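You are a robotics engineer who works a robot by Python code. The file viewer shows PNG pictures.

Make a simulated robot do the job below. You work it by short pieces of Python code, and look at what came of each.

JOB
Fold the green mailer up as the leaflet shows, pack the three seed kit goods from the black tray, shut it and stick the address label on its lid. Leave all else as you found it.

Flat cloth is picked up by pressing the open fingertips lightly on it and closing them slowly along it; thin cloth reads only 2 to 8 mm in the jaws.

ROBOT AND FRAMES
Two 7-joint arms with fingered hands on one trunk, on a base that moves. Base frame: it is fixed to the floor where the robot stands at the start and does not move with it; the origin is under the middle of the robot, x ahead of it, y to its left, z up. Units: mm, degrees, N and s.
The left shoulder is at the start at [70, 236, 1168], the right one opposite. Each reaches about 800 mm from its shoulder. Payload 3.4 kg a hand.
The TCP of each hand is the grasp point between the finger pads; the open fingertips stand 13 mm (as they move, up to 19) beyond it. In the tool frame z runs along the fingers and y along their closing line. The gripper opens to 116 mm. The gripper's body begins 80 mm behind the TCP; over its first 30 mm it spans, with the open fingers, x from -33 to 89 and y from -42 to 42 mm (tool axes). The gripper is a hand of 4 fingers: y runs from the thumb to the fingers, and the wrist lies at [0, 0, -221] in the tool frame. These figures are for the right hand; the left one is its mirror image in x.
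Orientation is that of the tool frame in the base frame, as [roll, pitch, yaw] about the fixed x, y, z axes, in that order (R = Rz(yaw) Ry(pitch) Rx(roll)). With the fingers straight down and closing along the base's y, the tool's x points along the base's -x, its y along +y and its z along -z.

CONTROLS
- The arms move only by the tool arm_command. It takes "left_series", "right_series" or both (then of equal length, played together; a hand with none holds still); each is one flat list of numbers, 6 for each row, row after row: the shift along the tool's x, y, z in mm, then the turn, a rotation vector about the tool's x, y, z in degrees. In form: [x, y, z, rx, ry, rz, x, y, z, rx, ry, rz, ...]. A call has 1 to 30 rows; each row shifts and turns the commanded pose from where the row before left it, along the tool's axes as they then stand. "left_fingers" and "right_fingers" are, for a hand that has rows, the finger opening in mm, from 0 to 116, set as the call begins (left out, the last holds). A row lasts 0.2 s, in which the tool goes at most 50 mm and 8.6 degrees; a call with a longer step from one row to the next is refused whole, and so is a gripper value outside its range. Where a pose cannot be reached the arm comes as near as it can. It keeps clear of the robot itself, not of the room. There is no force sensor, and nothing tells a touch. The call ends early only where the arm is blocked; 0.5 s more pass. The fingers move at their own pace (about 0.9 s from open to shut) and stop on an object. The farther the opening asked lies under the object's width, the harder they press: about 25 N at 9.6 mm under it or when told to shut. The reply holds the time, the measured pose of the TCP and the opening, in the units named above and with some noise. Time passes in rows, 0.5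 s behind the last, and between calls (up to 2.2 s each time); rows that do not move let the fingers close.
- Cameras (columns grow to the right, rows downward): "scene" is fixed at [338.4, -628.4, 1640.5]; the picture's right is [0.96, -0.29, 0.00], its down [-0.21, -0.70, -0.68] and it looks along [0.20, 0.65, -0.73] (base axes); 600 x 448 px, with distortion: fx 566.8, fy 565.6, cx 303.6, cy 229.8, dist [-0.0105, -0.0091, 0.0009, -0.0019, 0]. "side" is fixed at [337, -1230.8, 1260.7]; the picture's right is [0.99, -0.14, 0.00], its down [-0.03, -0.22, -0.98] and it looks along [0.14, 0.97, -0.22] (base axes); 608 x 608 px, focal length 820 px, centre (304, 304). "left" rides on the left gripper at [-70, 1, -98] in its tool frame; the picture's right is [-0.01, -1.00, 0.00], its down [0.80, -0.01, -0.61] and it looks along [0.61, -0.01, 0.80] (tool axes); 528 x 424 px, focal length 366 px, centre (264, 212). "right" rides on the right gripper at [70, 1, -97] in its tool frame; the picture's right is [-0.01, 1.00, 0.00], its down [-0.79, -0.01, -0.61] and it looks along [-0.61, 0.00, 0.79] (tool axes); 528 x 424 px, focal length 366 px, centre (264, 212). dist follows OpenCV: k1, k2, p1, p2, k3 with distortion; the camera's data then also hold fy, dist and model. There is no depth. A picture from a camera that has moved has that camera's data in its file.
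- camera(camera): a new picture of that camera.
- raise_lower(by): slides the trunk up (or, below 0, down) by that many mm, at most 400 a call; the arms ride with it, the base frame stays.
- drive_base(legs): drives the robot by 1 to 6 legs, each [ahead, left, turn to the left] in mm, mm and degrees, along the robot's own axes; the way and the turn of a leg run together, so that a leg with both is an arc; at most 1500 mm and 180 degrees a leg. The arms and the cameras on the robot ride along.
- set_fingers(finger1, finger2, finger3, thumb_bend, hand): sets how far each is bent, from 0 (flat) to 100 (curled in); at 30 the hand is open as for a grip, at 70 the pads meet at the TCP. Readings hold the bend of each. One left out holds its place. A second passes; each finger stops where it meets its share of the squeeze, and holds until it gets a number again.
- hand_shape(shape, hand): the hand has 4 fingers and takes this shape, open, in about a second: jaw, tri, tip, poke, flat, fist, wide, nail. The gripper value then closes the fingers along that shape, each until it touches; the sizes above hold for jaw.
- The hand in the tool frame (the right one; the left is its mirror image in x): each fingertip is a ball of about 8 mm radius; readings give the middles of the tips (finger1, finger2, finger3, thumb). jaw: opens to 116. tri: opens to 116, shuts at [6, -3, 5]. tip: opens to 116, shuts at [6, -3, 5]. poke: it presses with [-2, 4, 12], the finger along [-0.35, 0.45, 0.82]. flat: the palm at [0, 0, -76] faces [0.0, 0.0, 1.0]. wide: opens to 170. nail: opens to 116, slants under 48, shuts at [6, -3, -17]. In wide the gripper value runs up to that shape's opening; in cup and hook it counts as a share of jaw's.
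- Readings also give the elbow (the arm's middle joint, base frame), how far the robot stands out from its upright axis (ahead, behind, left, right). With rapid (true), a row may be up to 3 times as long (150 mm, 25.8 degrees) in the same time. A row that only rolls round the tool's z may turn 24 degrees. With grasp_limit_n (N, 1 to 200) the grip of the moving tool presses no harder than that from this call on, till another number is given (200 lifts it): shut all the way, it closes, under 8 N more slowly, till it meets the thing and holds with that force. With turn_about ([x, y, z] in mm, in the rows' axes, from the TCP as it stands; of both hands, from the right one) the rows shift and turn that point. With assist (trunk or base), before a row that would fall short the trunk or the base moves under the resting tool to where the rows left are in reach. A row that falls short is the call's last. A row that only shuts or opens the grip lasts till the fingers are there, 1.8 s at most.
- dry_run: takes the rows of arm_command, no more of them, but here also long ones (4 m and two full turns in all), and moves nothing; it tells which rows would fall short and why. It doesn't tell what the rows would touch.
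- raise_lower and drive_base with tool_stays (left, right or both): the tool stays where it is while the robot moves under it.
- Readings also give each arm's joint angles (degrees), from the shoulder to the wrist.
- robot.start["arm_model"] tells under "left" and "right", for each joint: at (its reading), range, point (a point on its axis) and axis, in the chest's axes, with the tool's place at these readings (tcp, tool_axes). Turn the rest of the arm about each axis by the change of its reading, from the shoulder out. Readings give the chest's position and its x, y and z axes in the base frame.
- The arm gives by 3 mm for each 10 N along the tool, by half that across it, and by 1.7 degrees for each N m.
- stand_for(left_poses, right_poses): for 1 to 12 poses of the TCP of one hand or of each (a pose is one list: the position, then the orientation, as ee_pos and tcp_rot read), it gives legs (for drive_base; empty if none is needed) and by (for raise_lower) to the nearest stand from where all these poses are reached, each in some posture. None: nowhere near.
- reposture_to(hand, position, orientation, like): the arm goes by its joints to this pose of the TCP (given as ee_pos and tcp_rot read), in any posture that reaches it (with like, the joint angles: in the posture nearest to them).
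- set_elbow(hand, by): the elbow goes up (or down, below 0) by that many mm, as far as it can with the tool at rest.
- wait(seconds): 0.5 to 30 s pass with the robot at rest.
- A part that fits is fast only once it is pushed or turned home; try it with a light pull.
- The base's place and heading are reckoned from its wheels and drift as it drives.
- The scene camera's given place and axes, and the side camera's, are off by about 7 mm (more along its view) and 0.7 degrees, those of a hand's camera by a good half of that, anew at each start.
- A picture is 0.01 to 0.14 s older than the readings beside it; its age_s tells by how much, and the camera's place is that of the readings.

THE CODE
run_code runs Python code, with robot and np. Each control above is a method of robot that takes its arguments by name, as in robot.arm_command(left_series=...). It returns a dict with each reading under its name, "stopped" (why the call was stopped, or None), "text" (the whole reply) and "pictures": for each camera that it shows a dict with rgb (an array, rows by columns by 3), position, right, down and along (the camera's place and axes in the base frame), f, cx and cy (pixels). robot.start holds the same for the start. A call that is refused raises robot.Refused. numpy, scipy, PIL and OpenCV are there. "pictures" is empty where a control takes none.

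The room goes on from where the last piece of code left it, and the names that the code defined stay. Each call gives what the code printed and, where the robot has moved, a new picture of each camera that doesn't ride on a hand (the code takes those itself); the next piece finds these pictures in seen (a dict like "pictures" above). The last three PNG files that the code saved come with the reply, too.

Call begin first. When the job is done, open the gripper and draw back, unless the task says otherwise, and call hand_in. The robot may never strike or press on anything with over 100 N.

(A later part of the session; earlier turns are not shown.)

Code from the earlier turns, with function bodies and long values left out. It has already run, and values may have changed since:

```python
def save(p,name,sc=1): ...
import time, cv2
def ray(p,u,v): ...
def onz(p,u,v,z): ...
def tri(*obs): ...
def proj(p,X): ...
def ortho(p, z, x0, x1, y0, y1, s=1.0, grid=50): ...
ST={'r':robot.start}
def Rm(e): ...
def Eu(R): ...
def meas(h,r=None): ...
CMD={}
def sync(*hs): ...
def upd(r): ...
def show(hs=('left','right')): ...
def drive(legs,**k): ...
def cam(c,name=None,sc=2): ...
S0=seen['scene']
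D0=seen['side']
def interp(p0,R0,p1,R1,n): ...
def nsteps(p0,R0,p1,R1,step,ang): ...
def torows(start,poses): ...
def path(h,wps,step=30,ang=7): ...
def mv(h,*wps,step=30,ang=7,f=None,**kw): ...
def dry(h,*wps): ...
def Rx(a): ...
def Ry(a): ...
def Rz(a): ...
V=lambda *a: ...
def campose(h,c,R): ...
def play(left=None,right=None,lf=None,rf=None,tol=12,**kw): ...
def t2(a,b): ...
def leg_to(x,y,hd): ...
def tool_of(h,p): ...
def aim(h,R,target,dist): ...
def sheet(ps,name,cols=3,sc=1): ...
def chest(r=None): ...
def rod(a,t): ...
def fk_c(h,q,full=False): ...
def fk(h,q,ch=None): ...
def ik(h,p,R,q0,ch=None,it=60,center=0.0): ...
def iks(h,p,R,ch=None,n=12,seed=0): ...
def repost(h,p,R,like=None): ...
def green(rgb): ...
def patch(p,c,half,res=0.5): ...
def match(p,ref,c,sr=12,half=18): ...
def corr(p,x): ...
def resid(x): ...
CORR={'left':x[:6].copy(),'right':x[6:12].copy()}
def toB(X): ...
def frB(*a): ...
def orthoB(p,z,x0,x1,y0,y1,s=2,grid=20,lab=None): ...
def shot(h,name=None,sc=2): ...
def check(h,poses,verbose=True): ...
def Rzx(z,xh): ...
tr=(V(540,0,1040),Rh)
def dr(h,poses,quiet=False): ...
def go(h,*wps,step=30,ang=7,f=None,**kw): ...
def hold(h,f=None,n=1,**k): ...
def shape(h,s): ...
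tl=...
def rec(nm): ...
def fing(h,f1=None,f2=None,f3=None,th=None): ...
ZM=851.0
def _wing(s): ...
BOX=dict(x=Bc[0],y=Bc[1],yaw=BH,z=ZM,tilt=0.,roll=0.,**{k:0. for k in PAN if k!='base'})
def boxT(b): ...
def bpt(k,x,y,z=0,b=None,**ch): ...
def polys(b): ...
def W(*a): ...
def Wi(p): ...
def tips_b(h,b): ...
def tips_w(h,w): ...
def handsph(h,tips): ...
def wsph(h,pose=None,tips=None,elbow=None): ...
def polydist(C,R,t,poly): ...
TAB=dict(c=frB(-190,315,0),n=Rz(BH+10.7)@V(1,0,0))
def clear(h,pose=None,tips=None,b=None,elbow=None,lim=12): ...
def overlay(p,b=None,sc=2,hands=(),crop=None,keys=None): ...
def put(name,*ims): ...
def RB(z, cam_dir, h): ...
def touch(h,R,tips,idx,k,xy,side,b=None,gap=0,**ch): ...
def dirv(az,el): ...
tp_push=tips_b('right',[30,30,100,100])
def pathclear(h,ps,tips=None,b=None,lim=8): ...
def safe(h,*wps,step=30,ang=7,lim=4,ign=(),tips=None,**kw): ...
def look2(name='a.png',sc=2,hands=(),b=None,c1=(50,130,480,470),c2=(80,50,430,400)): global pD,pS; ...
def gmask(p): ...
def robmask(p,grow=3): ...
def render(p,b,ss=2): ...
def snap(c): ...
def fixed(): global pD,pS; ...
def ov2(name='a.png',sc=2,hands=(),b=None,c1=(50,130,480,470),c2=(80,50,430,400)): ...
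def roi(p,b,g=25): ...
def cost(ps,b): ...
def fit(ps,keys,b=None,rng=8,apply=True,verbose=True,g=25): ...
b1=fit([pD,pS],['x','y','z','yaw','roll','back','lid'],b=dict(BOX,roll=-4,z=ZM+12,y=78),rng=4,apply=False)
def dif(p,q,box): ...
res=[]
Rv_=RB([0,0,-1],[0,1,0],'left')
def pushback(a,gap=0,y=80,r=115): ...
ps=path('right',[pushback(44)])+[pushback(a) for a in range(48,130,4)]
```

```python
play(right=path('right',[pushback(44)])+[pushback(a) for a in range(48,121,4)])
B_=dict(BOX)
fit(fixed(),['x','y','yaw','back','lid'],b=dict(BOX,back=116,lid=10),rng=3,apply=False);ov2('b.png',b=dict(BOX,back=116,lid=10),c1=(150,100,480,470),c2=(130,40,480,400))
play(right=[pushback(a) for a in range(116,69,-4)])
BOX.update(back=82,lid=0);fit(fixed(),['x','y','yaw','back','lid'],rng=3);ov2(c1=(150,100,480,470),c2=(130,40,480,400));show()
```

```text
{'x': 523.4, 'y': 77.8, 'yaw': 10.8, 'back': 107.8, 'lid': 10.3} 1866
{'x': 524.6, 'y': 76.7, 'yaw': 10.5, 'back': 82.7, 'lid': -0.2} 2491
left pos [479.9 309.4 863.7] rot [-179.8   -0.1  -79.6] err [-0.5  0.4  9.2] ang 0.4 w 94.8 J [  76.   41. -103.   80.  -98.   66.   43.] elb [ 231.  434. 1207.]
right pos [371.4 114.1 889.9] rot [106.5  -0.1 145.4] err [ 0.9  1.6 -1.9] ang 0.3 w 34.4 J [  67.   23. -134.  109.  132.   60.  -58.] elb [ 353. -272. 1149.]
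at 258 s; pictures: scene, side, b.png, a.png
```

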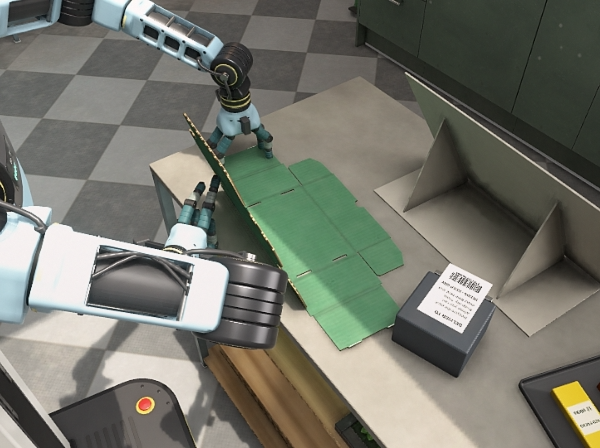

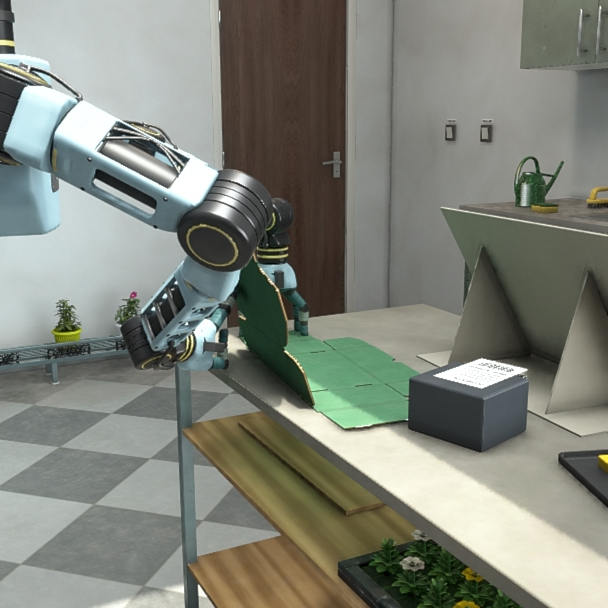

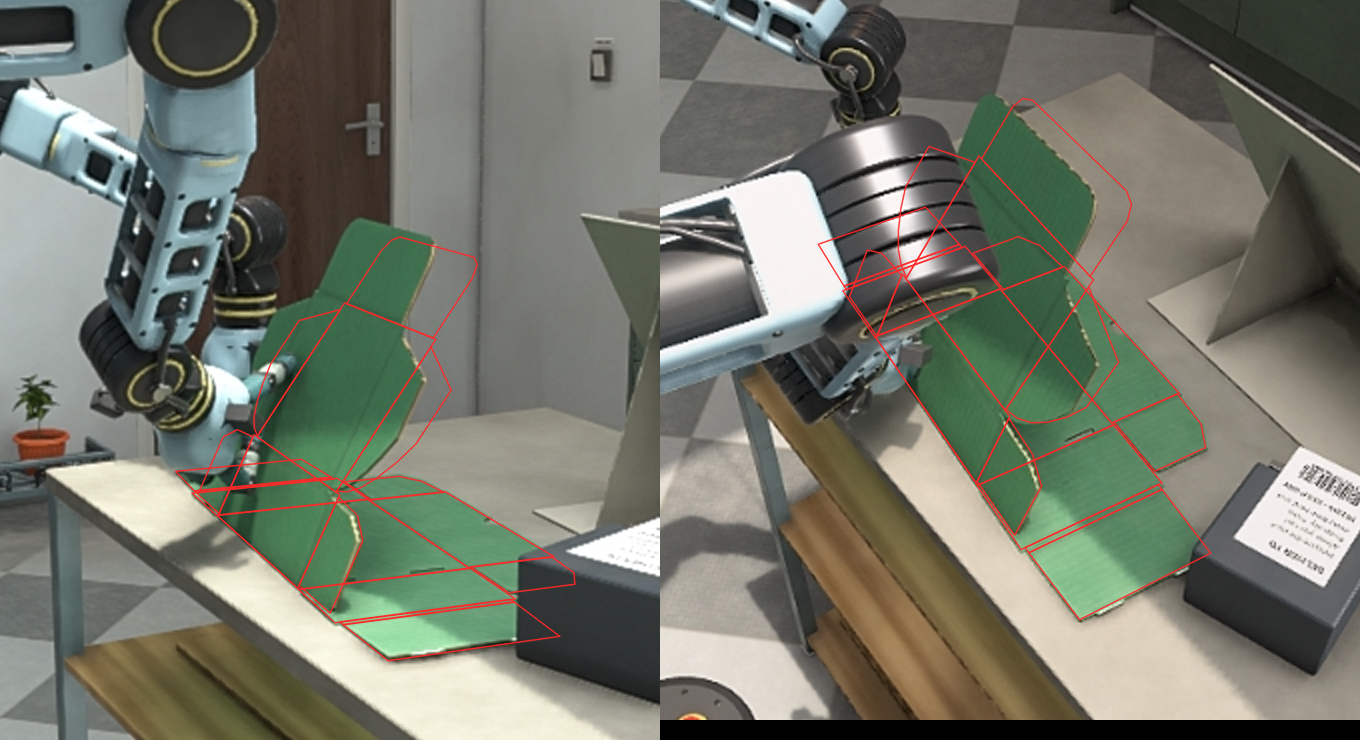

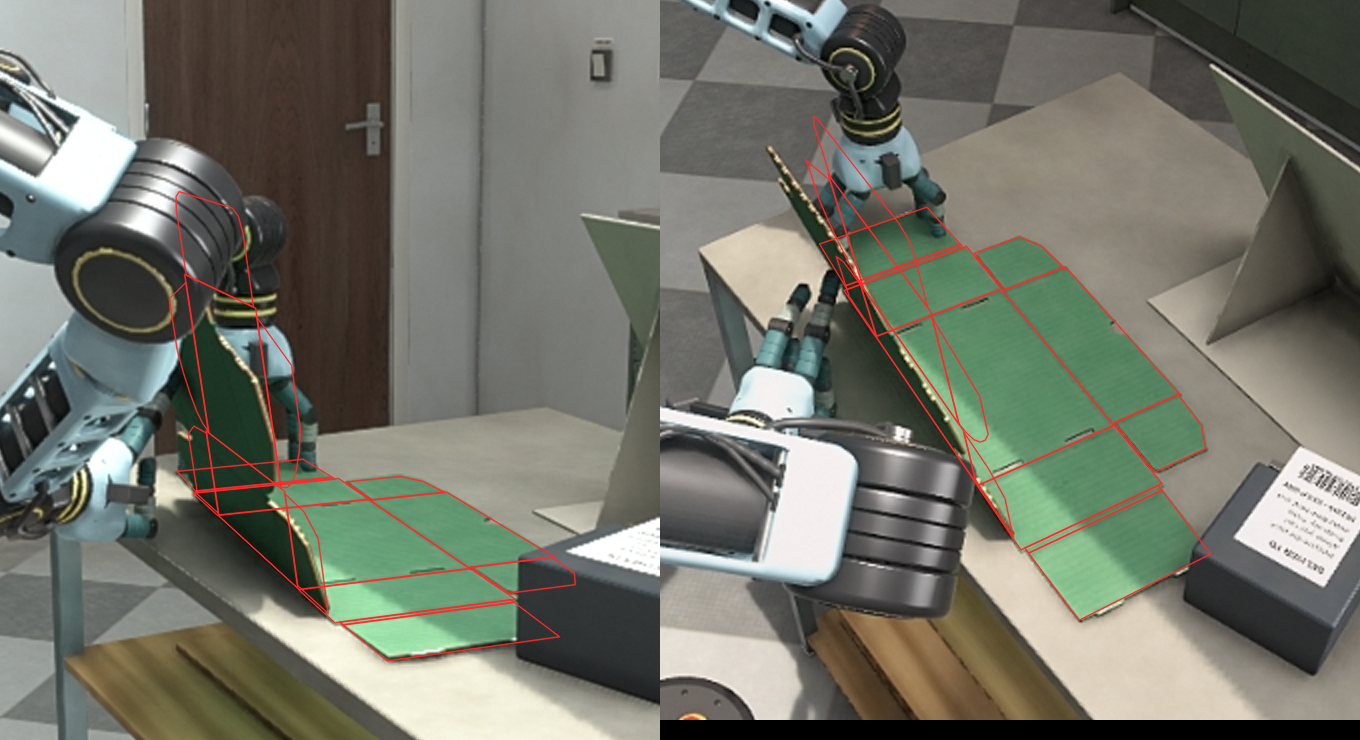

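```python
def scan(ps,k,lo,hi,st=2,b=None,apply=True):
    b=dict(b or BOX);A=np.arange(lo,hi+.1,st)
    for p in ps:
        m=np.zeros_like(p['rm'])
        for a in A[::max(1,len(A)//8)]: m|=roi(p,dict(b,**{k:a}),15)
        p['wt']=(1-p['rm'])*m
    c=np.array([cost(ps,dict(b,**{k:a})) for a in A]);a=float(A[c.argmin()])
    if apply: BOX[k]=a
    return a
scan([pD,pS],'back',60,95,1);fit([pD,pS],['back','lid'],rng=2)
ps=[pushback(a) for a in range(76,135,4)]+[pushback(134)]
assert dr('right',ps)
for a in (134,): b=dict(BOX,back=124,lid=11);print(clear('left',None,None,b,ST['r']['left_elbow']))
play(right=ps);print(ST['r']['right_fingertips'],ST['r']['right_bend']);show(['right'])
b1=fit(fixed(),['x','y','yaw','back','lid'],b=dict(BOX,back=121,lid=10),rng=3,apply=False);ov2('b.png',b=b1,c1=(150,100,480,470),c2=(130,40,480,400))
play(right=[pushback(a) for a in range(130,75,-4)])
scan(fixed(),'back',70,100,1);fit([pD,pS],['x','y','yaw','back','lid'],rng=2);ov2(c1=(150,100,480,470),c2=(130,40,480,400))
```

```text
{'back': 72.5, 'lid': 0.7} 1989
right hand would fall short: row 13, 15 (row 13: joint 3, 5 at its end (1 is at the shoulder); short by 6.0 mm and 3.0 degrees; another posture of the arm reaches the last pose; with assist the robot looks for a place from which the rows are in reach)
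Traceback (most recent call last):
  File "code44", line 13, in <module>
    assert dr('right',ps)
           ~~^^^^^^^^^^^^
AssertionError
at 258 s; pictures: scene, side
```

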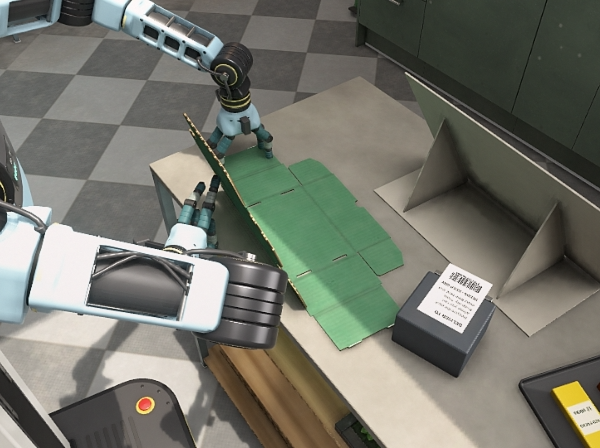

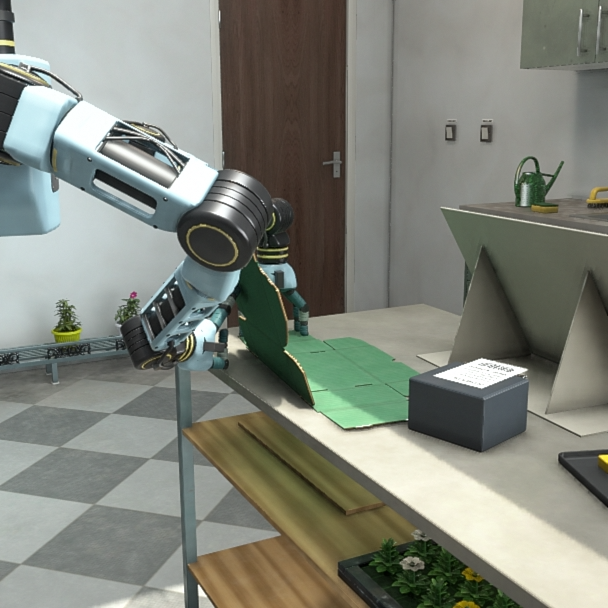

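```python
def pushback(a,gap=0,y=80,r=115):
    el=max(5-0.3*a,-24)
    R=RB(dirv(45,el),dirv(135,0),'right')
    return touch('right',R,tp_push,(0,1),'back',(-71.5-r,y),-1,back=a,gap=gap)
play(right=[pushback(a) for a in (68,64)])
fit(fixed(),['back','lid'],rng=2)
ps=[pushback(a) for a in range(68,135,4)]+[pushback(135)]
for a in (110,135): b=dict(BOX,back=a-12,lid=11);print(clear('left',None,None,b,ST['r']['left_elbow']),clear('right',pushback(a),tp_push,dict(BOX,back=a-3,lid=10)))
assert dr('right',ps)
play(right=ps);print(ST['r']['right_fingertips'],ST['r']['right_bend']);show(['right'])
b1=fit(fixed(),['x','y','yaw','back','lid'],b=dict(BOX,back=121,lid=10),rng=3,apply=False);ov2('b.png',b=b1,c1=(150,100,480,470),c2=(130,40,480,400))
play(right=[pushback(a) for a in range(130,69,-4)])
scan(fixed(),'back',70,100,1);fit([pD,pS],['x','y','yaw','back','lid'],rng=2);ov2(c1=(150,100,480,470),c2=(130,40,480,400))
```

```text
{'back': 67.3, 'lid': 3.4} 2536
{'inP': (-1.3, 'tip2+'), 'table': (0.7, 'tip2')} {'lid': (0.9, 'tip1-')}
{'inP': (-1.3, 'tip2+'), 'table': (0.7, 'tip2')} {'back': (-10.9, 'prox2-'), 'lid': (1.5, 'tip1-')}
[[18.9, 66.6, 5.1], [-18.2, 98.2, -18.2], [-18.6, 22.1, -41.5], [18.9, 24.0, -22.3]] [30.0, 0.0, 100.0, 100.0]
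right pos [479.4 128.9 890.5] rot [115.3   0.2 144.6] err [-9.6 -0.   3.4] ang 1.6 w 34.4 J [  69.   25. -120.   96.  148.   35.  -66.] elb [ 357. -278. 1166.]
{'x': 524.5, 'y': 75.7, 'yaw': 10.7, 'back': 131.1, 'lid': 14.1} 1642
{'x': 524.8, 'y': 76.6, 'yaw': 10.6, 'back': 98.6, 'lid': 3.6} 1919
at 268 s; pictures: scene, side, b.png, a.png
```

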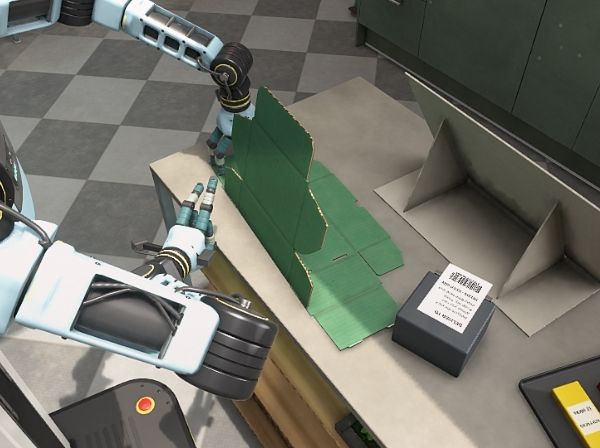

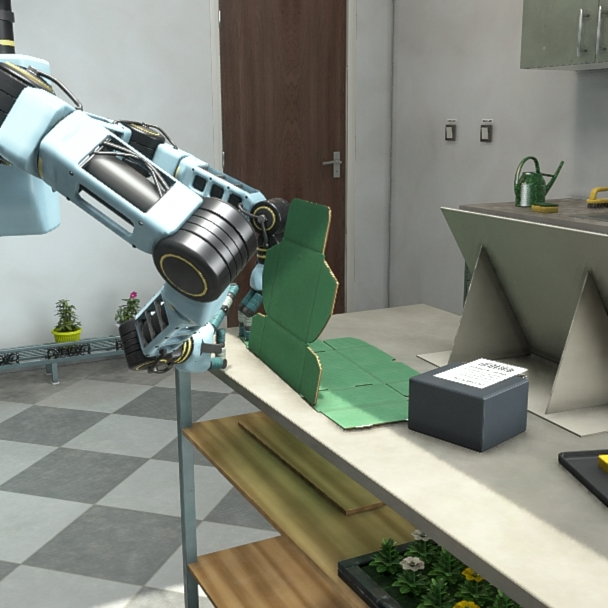

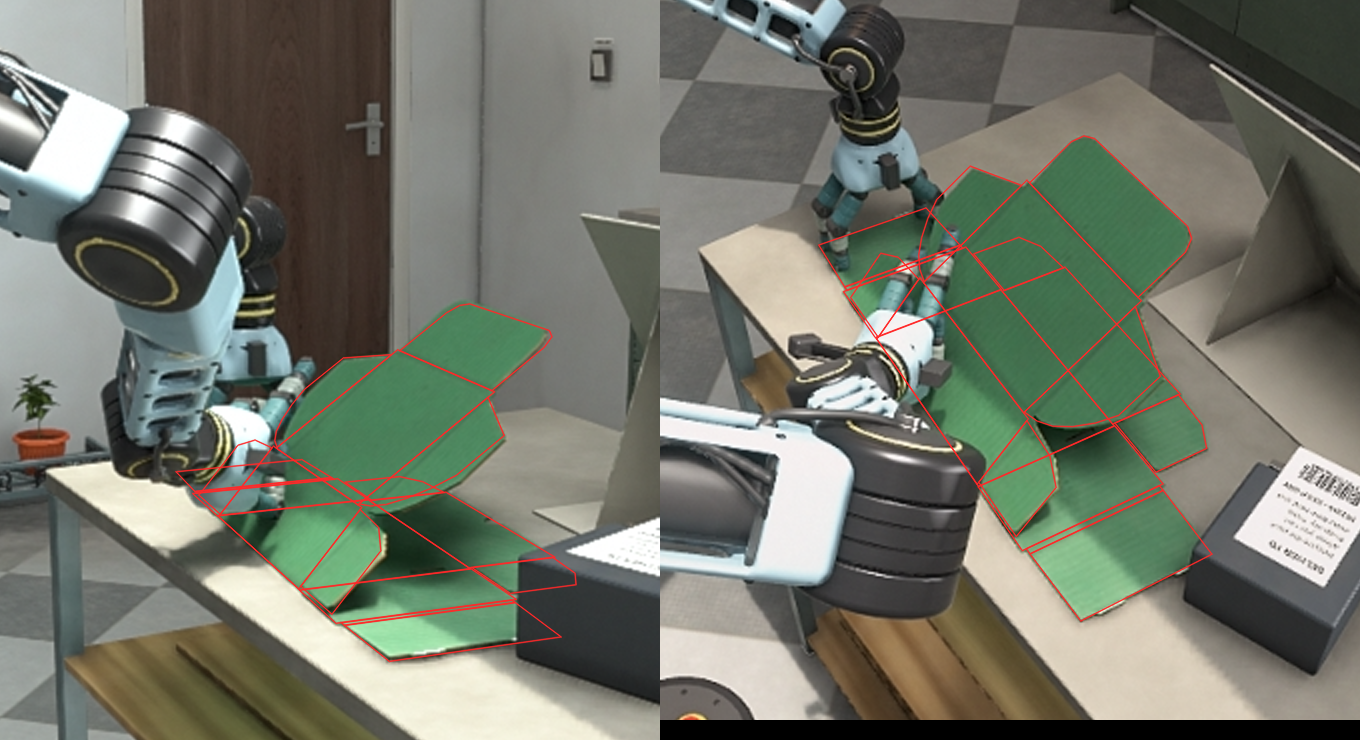

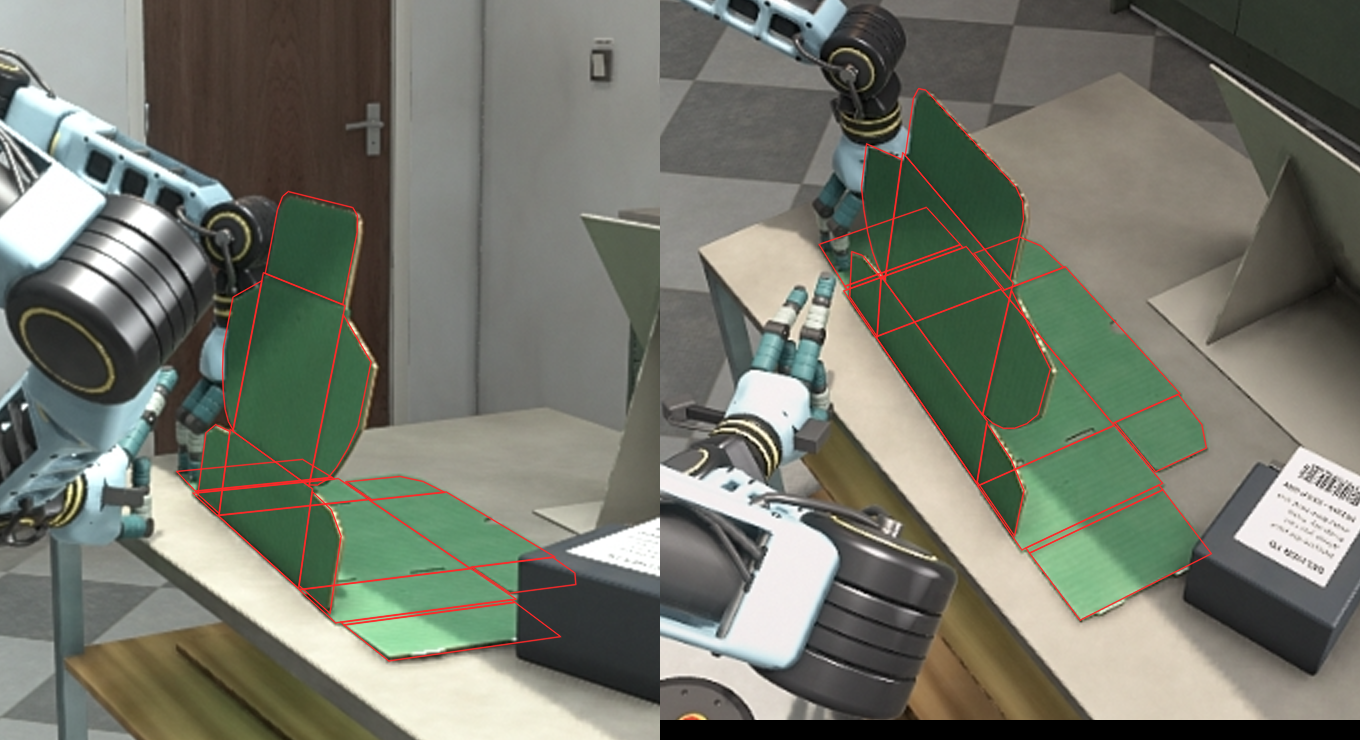

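```python
print(TAB)
TN=TAB['n'];TT=np.cross(TN,[0,0,1]);TH=np.degrees(np.arctan2(TN[1],TN[0]))
def T_(n,t,z=0): return V(TAB['c'][0],TAB['c'][1],ZM+z)+TN*n+TT*t
def Ti(p): d=np.array(p)-V(TAB['c'][0],TAB['c'][1],ZM);return V(d@TN,d@TT,d[2])
mv('left',CMD['left'][0]+V(0,0,60))
safe('right',W(-215,-60,70),W(-200,-250,120))
shape('right','jaw')
def lift(by,stay=None):
    a=dict(by=float(by))
    if stay: a['tool_stays']=stay
    r=upd(robot.raise_lower(**a))
    for h in('left','right'):
        if stay not in(h,'both'): sync(h)
    return r
lift(130)
safe('left',W(-30,260,345))
Rp,t=boxT(BOX)['tuck'];upv=Rp@V(-1,0,0)
Rg=Rzx(-upv,-(Rz(BOX['yaw'])@V(0,1,0)))
gp=bpt('tuck',-335,0);print(Wi(gp),Ti(gp),upv)
hold('left',60,2)
safe('left',(gp+upv*70,Rg))
show()
print(dr('left',path('left',[gp,gp+V(0,0,60),(gp+V(0,0,60)+TN*-40-TT*110,Rz(-60)@Rg),(T_(85,230,330),Rz(-120)@Rg),(T_(85,230,330),Rz(-173.5)@Rg)])))
fit(fixed(),['x','y','yaw','back','lid'],rng=2);ov2(hands=('left',),c1=(150,0,480,470),c2=(130,0,480,400))
```

```text
{'c': array([286.3, 365.6, 851.8]), 'n': array([1. , 0.3, 0. ])}
[-20.5   0.  258.4] [122.7 344.1 258.4] [0.2 0.  1. ]
left pos [ 521.1   75.3 1180. ] rot [168.1  -0.1 -79.5] err [ 1.9 -0.2  2.2] ang 0.4 w 60.4 J [ 91.   1. -92.  51. -79.  96.  52.] elb [ 315.  263. 1404.]
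right pos [ 375.6 -204.8 1102.5] rot [105.9  -0.1 145.3] err [ 1.6 -0.4  2.4] ang 0.0 w 115.5 J [  57.  103. -118.  125.   39.   35.    8.] elb [ 114. -494. 1411.]
True
{'x': 524.8, 'y': 76.6, 'yaw': 10.6, 'back': 98.8, 'lid': 4.0} 2134
at 281 s; pictures: scene, side, a.png
```

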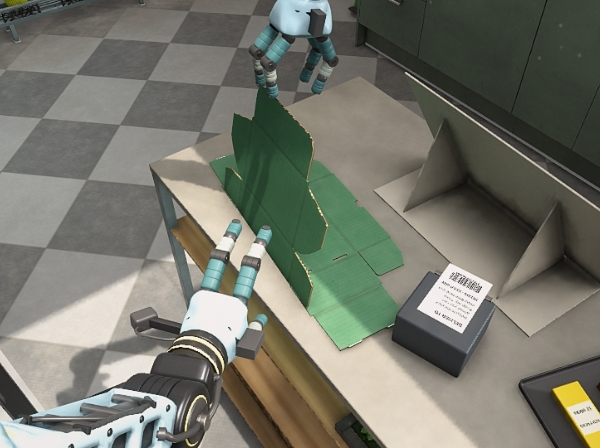

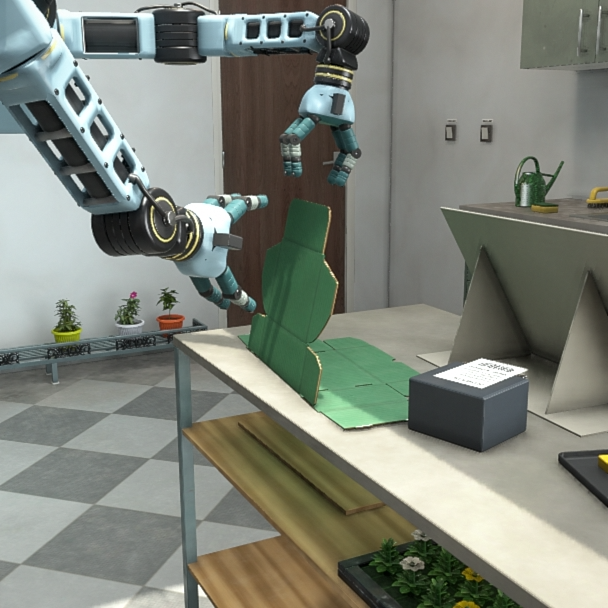

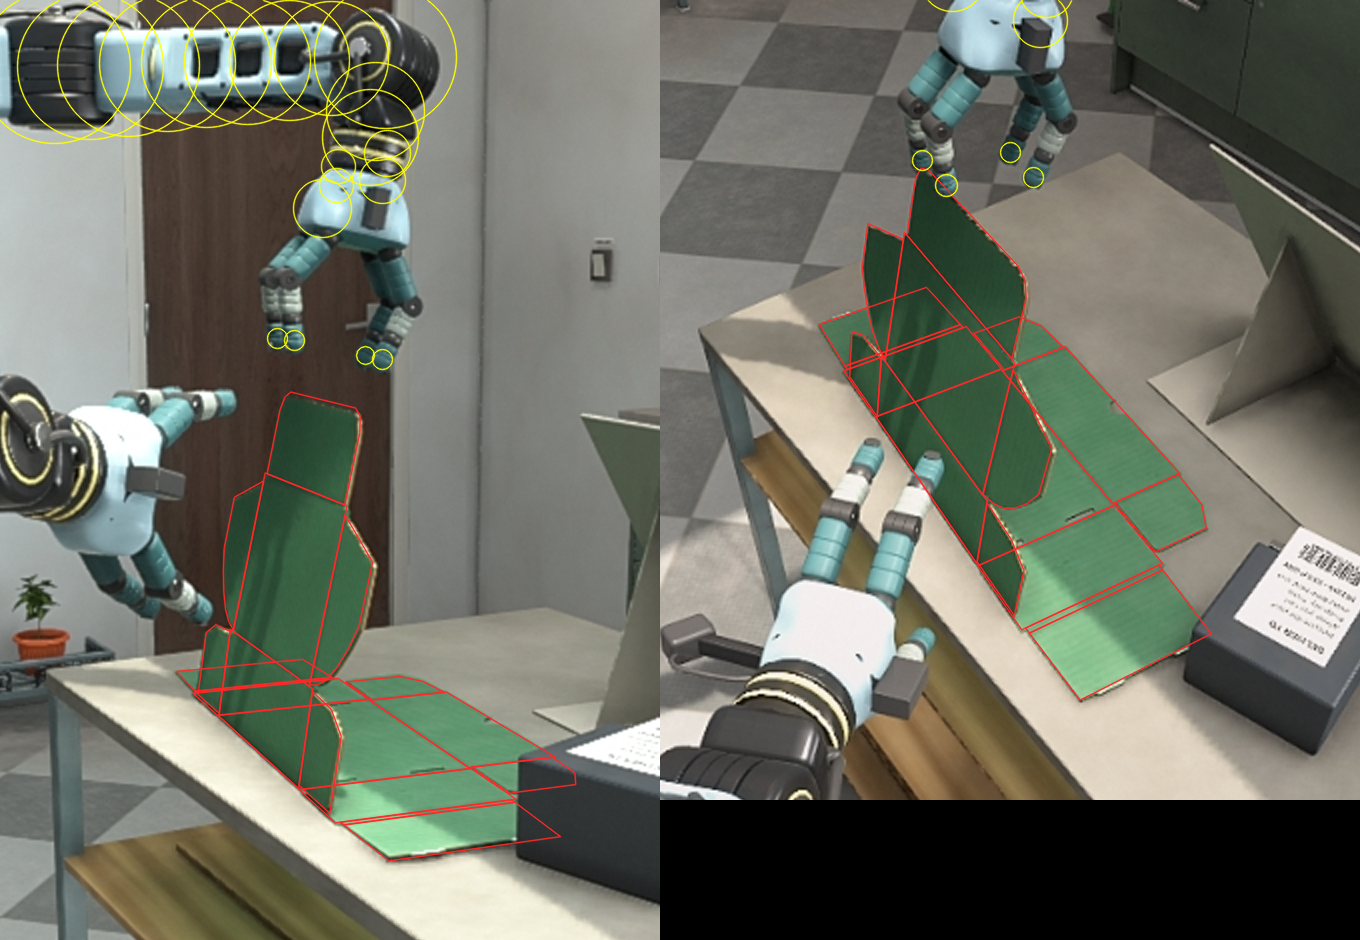

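```python
go('right',CMD['right'][0]+V(20,-80,0))
go('left',gp,step=15);hold('left',0,5);print(ST['r']['left_gripper_width'],ST['r']['left_fingertips'])
go('left',gp-TT*25-TN*10+V(0,0,15),step=5)
go('left',T_(70,240,313),step=10);show(['left'])
d=meas('left')[0]-gp
b1=fit(fixed(),['x','y','z','yaw','tilt','back','lid'],b=dict(BOX,x=BOX['x']+d[0],y=BOX['y']+d[1],z=ZM+d[2]),rng=5,apply=False);ov2(b=b1,c1=(130,100,480,470),c2=(100,0,450,400))
```

```text
0.0 [[-19.5, 8.3, 5.0], [19.1, 8.0, 4.4], [18.9, -4.0, 4.5], [-18.8, -3.5, 3.7]]
left pos [ 423.7  154.9 1164.8] rot [168.2  -0.1 -79.5] err [ 0.  -1.9  0.8] ang 0.5 w 0.0 J [ 90.  31. -93.  95. -80.  92.  66.] elb [ 269.  400. 1400.]
{'x': 448.1, 'y': 172.7, 'z': 861.9, 'yaw': 10.1, 'tilt': 6.9, 'back': 88.4, 'lid': 5.2} 3627
at 292 s; pictures: scene, side, a.png
```

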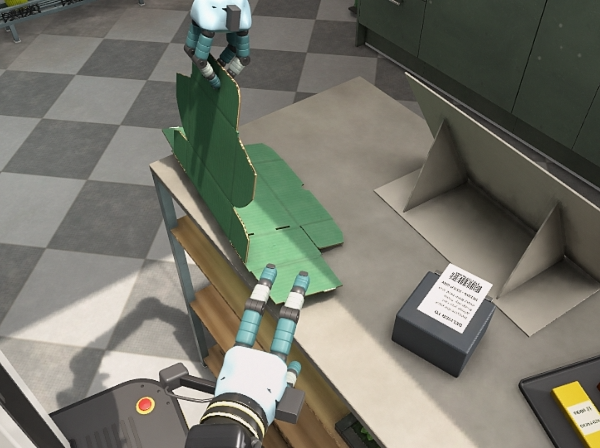

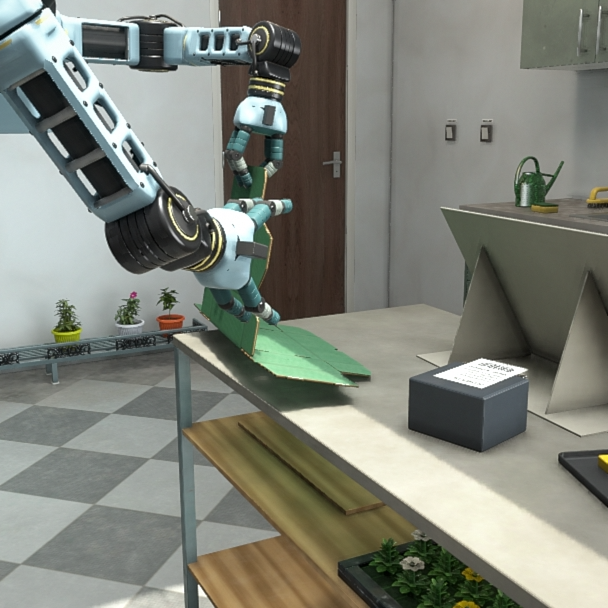

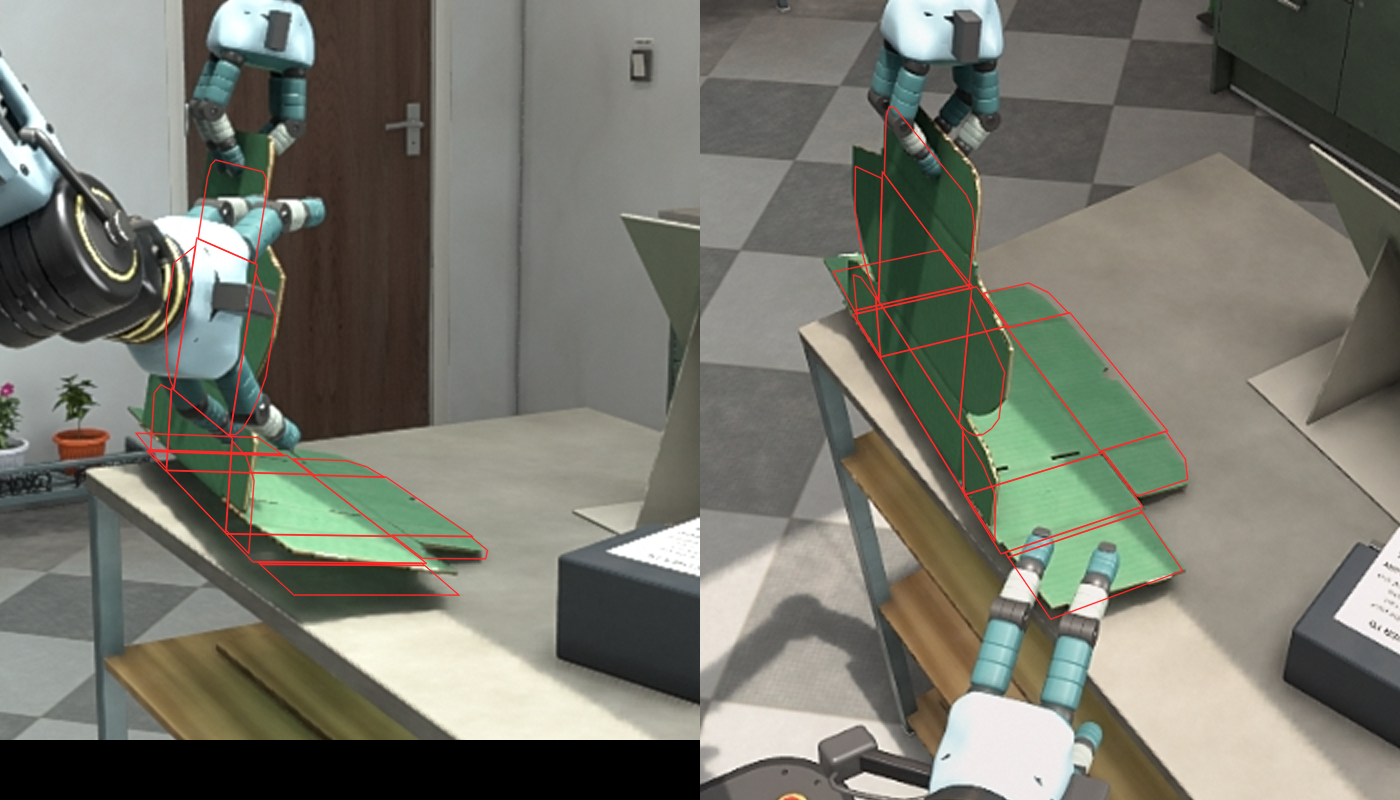

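```python
go('left',T_(70,230,335),step=10)
go('left',(None,Rz(-87)@Rg),(None,Rz(-173.5)@Rg),ang=5)
hold('left',None,5)
go('left',T_(66,230,285),step=8)
BOX.update(yaw=10.6-173.5);c=T_(45,230);BOX.update(x=c[0],y=c[1])
b1=fit(fixed(),['x','y','z','yaw','tilt','back','lid'],b=dict(BOX,z=ZM+20,tilt=10,back=92,lid=0),rng=5,apply=False);ov2(b=b1,c1=(100,100,480,470),c2=(80,0,450,400));show(['left'])
```

```text
{'x': 402.9, 'y': 163.4, 'z': 863.0, 'yaw': -162.4, 'tilt': 10.9, 'back': 90.8, 'lid': 1.0} 1607
left pos [ 416.   165.4 1139.3] rot [167.6  -0.1 107.5] err [-0.9  0.2  3.3] ang 0.4 w 0.0 J [  90.   39.  -99.  118. -107.   82.  -89.] elb [ 248.  427. 1400.]
at 304 s; pictures: scene, side, a.png
```

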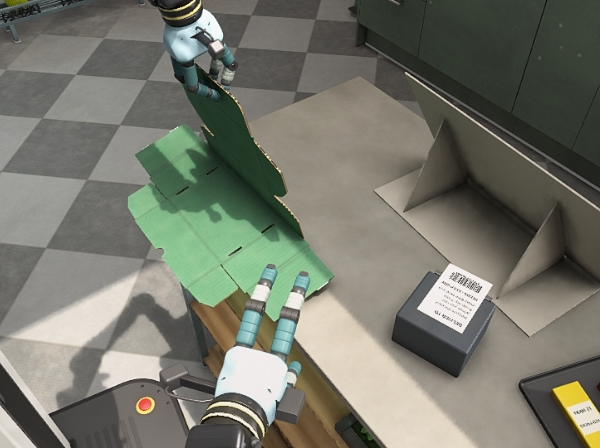

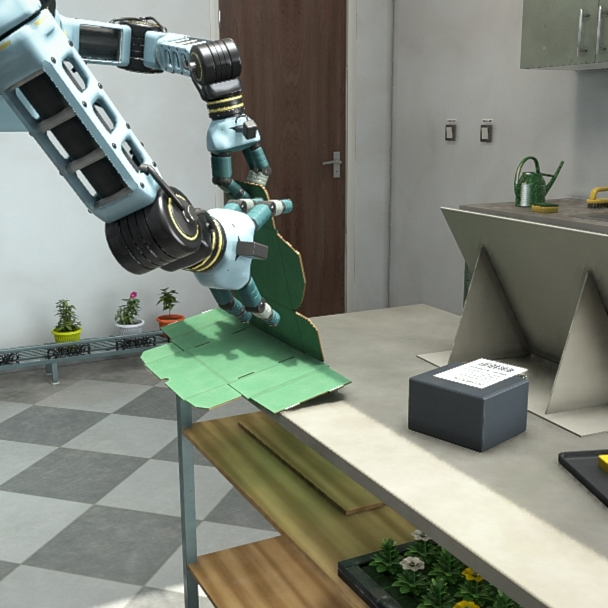

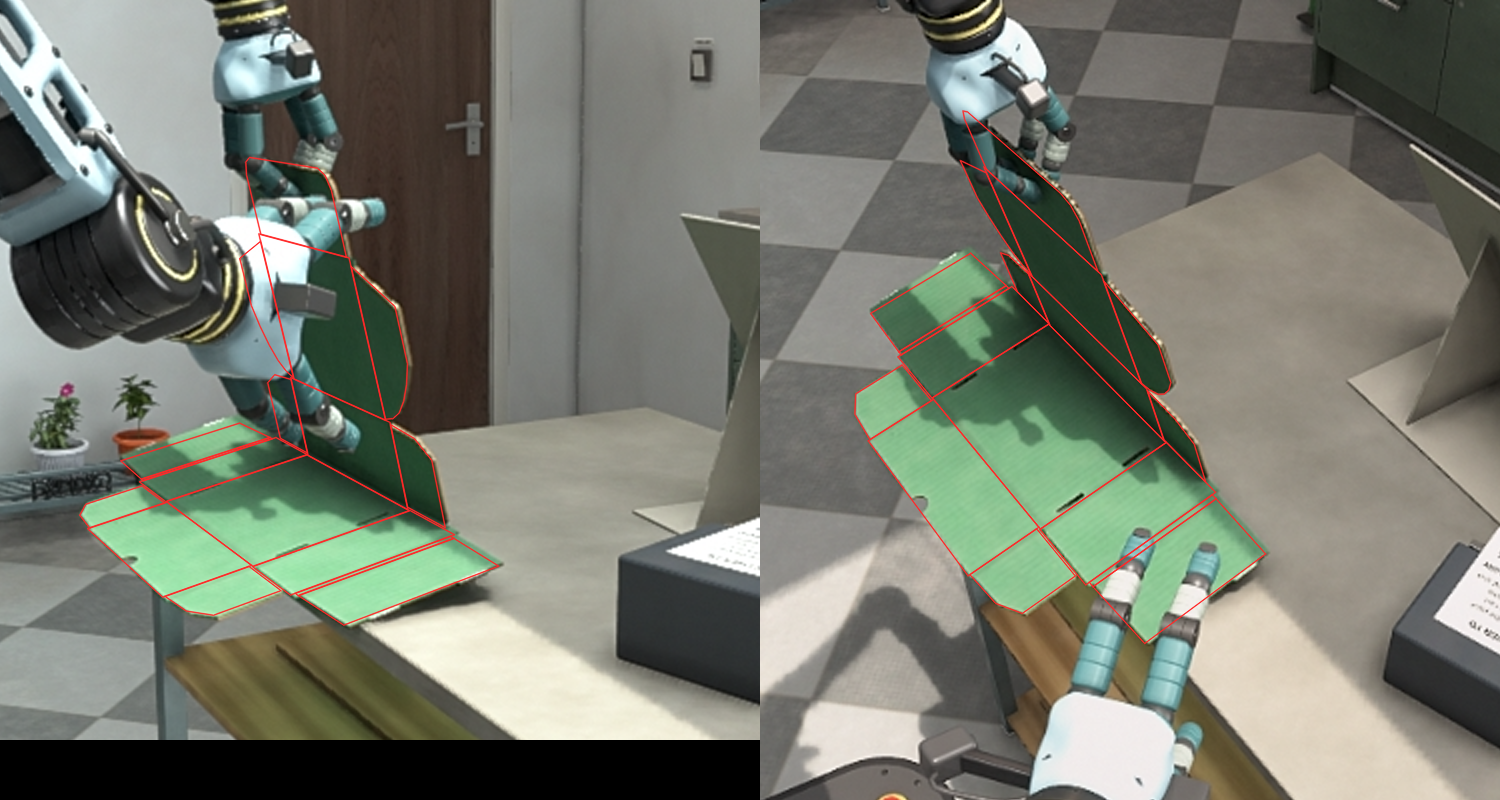

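```python
go('left',T_(70,230,259),step=5);hold('left',None,2)
BOX.update(x=b1['x'],y=b1['y'],yaw=b1['yaw'])
b2=fit(fixed(),['x','y','z','yaw','tilt','back','lid'],b=dict(BOX,tilt=1),rng=3,apply=False);print(Ti(V(b2['x'],b2['y'],b2['z'])))
hold('left',50,4)
P,R=CMD['left'];go('left',P-R[:,2]*75,step=15)
fit(fixed(),['x','y','yaw','back','lid'],rng=3);print(Ti(W(0,0,0)));ov2(c1=(100,100,480,470),c2=(80,0,450,400))
```

```text
{'x': 404.5, 'y': 163.5, 'z': 853.5, 'yaw': -162.5, 'tilt': 0.5, 'back': 100.4, 'lid': 2.8} 1474
[ 53.7 228.    2.5]
{'x': 404.4, 'y': 165.7, 'yaw': -162.7, 'back': 98.7, 'lid': 3.9} 1488
[ 54.1 225.8   0. ]
at 310 s; pictures: scene, side, a.png
```

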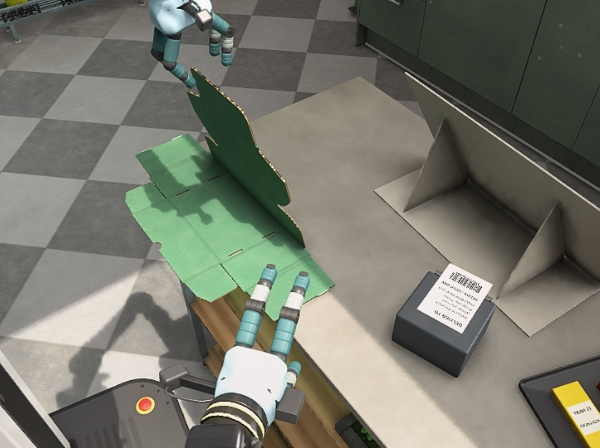

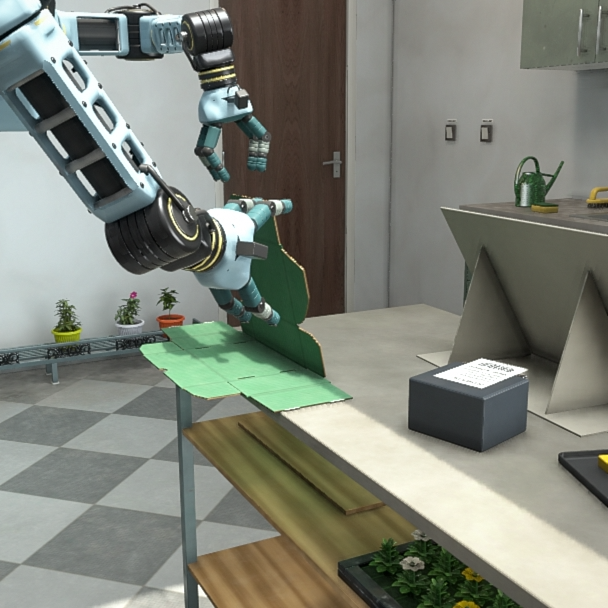

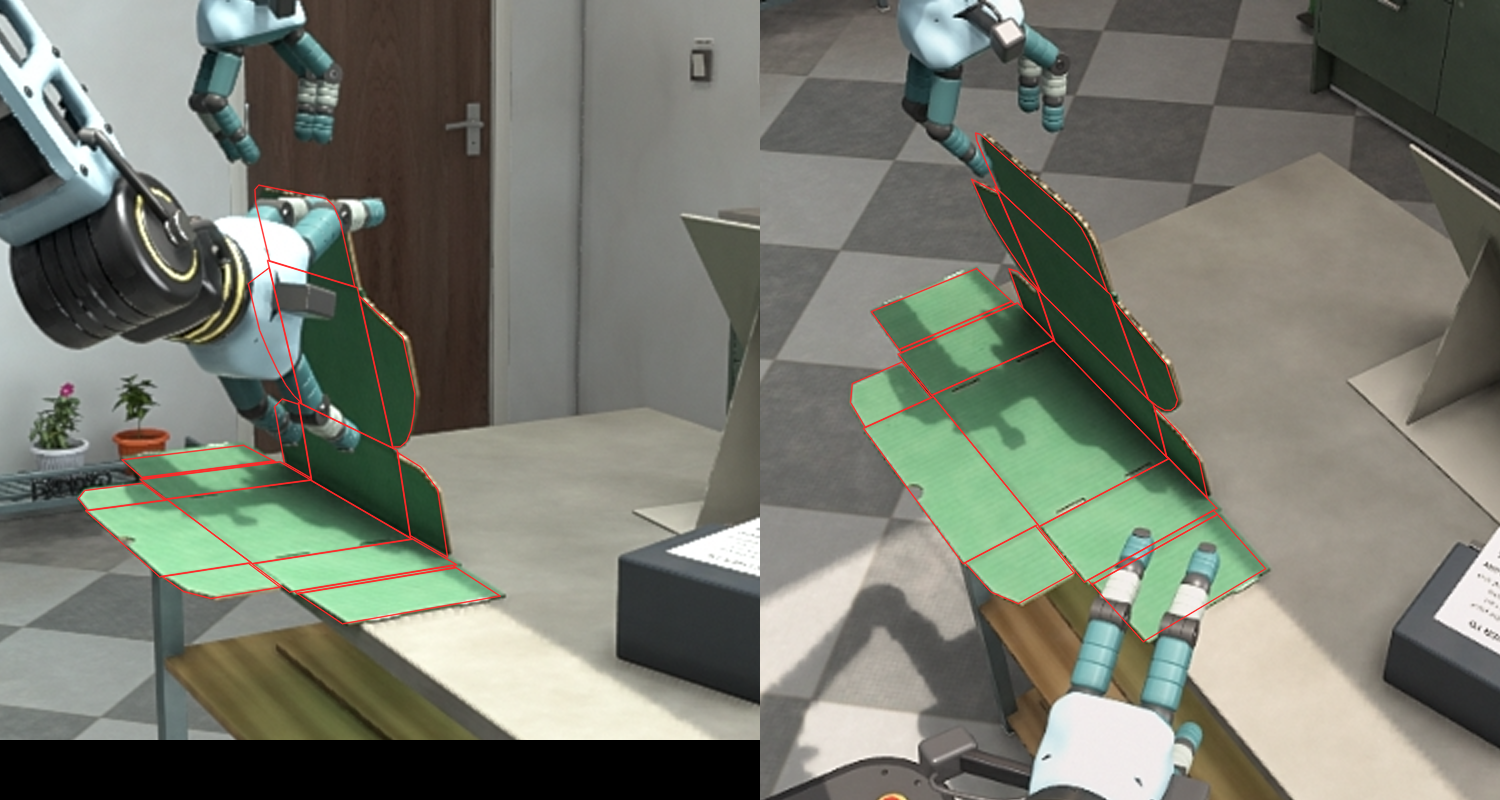

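```python
FIX=dict(R=np.eye(3),t=np.zeros(3))
def shot(h,name=None,sc=2):
    p=robot.camera(camera=h)['pictures'][h];p=corr(p,CORR[h]);p['hand']=h
    if h in('scene','side'):
        p['position']=FIX['R']@p['position']+FIX['t']
        for k in('right','down','along'): p[k]=FIX['R']@p[k]
    if name: save(p,name,sc)
    return p
def reanchor(bf,bh):
    global TN,TT,TH
    R=Rz(bh['yaw']-bf['yaw']);t=V(bh['x'],bh['y'],0)-R@V(bf['x'],bf['y'],0)
    FIX['R']=R@FIX['R'];FIX['t']=R@FIX['t']+t
    TAB['c']=R@TAB['c']+t;TAB['n']=R@TAB['n'];TN=TAB['n'];TT=np.cross(TN,[0,0,1]);TH=np.degrees(np.arctan2(TN[1],TN[0]))
    print('drift',round(bh['x']-bf['x'],1),round(bh['y']-bf['y'],1),round(bh['yaw']-bf['yaw'],2))
go('left',(W(60,-130,350),RB([-0.3,0,-1],[-1,0,0],'left')))
c=T_(-440,226);a,b=leg_to(c[0],c[1],TH);print(a,b)
drive([a,b])
shape('left','wide');shape('right','wide')
tl=aim('left',RB(dirv(180-35,-40),dirv(180-35,50),'left'),W(0,-20,30),480)
tr=aim('right',RB(dirv(180+35,-40),dirv(180+35,50),'right'),W(0,20,30),480)
print(Wi(tl[0]),Wi(tr[0]))
show()
for h,t in(('left',tl),('right',tr)):
    print(h,dr(h,path(h,[t])),pathclear(h,path(h,[t])),[(round(o[0]),o[1].round()) for o in iks(h,*t,n=6)[:3]])
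```

```text
left hand would fall short: row 10, 11, 12, 13 (row 10: joint 4 at its end (1 is at the shoulder); short by 5.0 mm and 3.0 degrees; the last pose is in reach with the trunk moved by -100.0 mm; with assist the robot looks for a place from which the rows are in reach)
Traceback (most recent call last):
  File "code50", line 16, in <module>
    go('left',(W(60,-130,350),RB([-0.3,0,-1],[-1,0,0],'left')))
    ~~^^^^^^^^^^^^^^^^^^^^^^^^^^^^^^^^^^^^^^^^^^^^^^^^^^^^^^^^^
  File "code25", line 11, in go
    if not dr(h,ps): raise RuntimeError('dry run failed')
                     ^^^^^^^^^^^^^^^^^^^^^^^^^^^^^^^^^^^^
RuntimeError: dry run failed
at 310 s; pictures: scene, side
```

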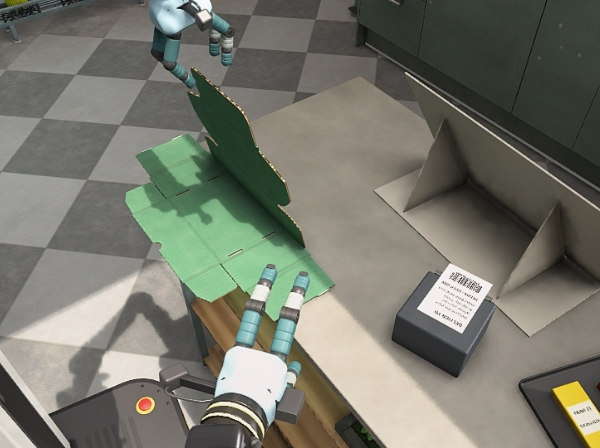

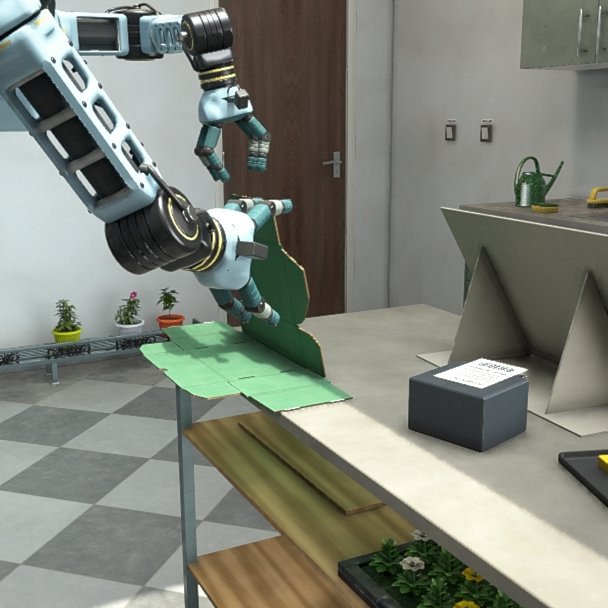

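```python
mv('left',CMD['left'][0]+V(0,0,25))
c=T_(-470,226);a,b=leg_to(c[0],c[1],TH);print(a,b)
drive([a,b])
lift(-60)
shape('left','wide');shape('right','wide')
tl=aim('left',RB(dirv(180-30,-35),dirv(180-30,55),'left'),W(0,-20,30),420)
tr=aim('right',RB(dirv(180+30,-35),dirv(180+30,55),'right'),W(0,20,30),420)
print(Wi(tl[0]),Wi(tr[0]),Wi(CMD['left'][0]),Wi(CMD['right'][0]))
show()
for h,t in(('left',tl),('right',tr)):
    print(h,dr(h,path(h,[t])),pathclear(h,path(h,[t])),[(round(o[0]),o[1].round()) for o in iks(h,*t,n=6)[:3]])
```

```text
[-99.65746034018697, 25.255647167471338, 0] [0, 0, 8.478273168753162]
base [-94.4, 11.2, 17.4] [474.0, 263.0, 451.0, 575.0]
[ 75.8 -62.6 316.8] [ 76.5  63.  317.4] [ 106.1 -102.6  300.5] [182.6 338.5 192.8]
left pos [ 273.6  231.  1150.3] rot [167.5   0.1 115.7] err [ 1.1 -1.  -1.2] ang 0.1 w 169.9 J [ 98.  40. -93. 122. -97.  88. -90.] elb [  72.  472. 1372.]
right pos [ 331.3 -211.5 1042.8] rot [106.   -0.1 154.1] err [ 0.3  0.4 -1. ] ang 0.0 w 168.3 J [  55.  105. -113.  112.   27.   47.   24.] elb [  82. -468. 1361.]
left True {} []
right hand would fall short: row 8, 9, 10, 11, 12, 13, 14, 15 (row 8: joint 4 at its end (1 is at the shoulder); short by 12.0 mm and 3.0 degrees; another posture of the arm reaches the last pose; with assist the robot looks for a place from which the rows are in reach)
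right False {} []
at 316 s; pictures: scene, side
```

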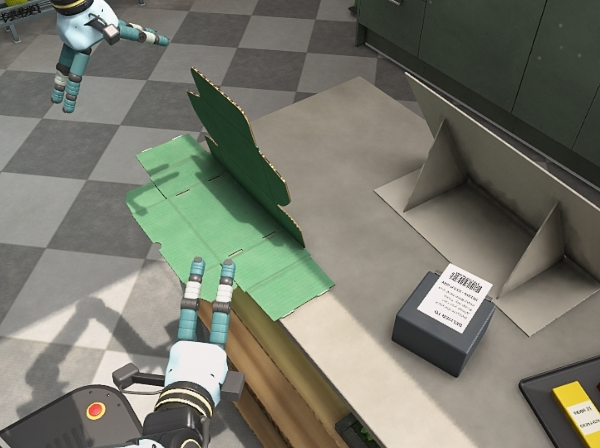

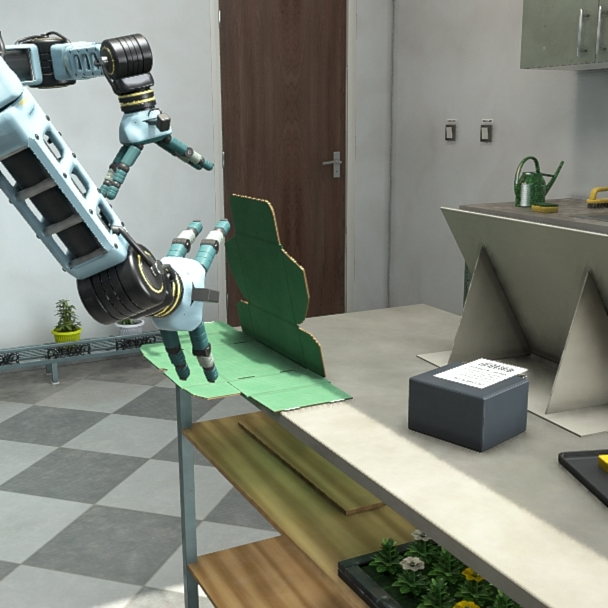

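```python
def RBe(h,az,el,roll=0):
    # fingers along (az,el) in box axes, camera on top; roll about the fingers
    return RB(dirv(az,el),dirv(az,el+90),h)@Rz(roll)
tl=aim('left',RBe('left',150,-45),W(0,0,30),400)
safe('left',tl);pL=snap('left')
safe('left',(W(80,-230,230),RBe('left',160,-55)))
tr=aim('right',RBe('right',210,-45),W(0,0,30),400)
so=iks('right',W(120,260,230),RBe('right',200,-55),n=10)
for o in so: print(round(o[0]),o[1].round(),Wi(o[2]))
show()
```

```text
left pos [ 257.8  362.  1081.5] rot [180.   34.8 177.3] err [-1.6  0.6  0.5] ang 0.2 w 169.9 J [  75.   82.  -93.  137. -130.   53.  -43.] elb [-117.  533. 1327.]
right pos [ 332.2 -212.1 1043.6] rot [106.   -0.1 154.1] err [ 1.2 -0.2 -0.2] ang 0.0 w 168.9 J [  55.  105. -113.  111.   27.   47.   25.] elb [  82. -464. 1359.]
at 321 s; pictures: scene, side
```

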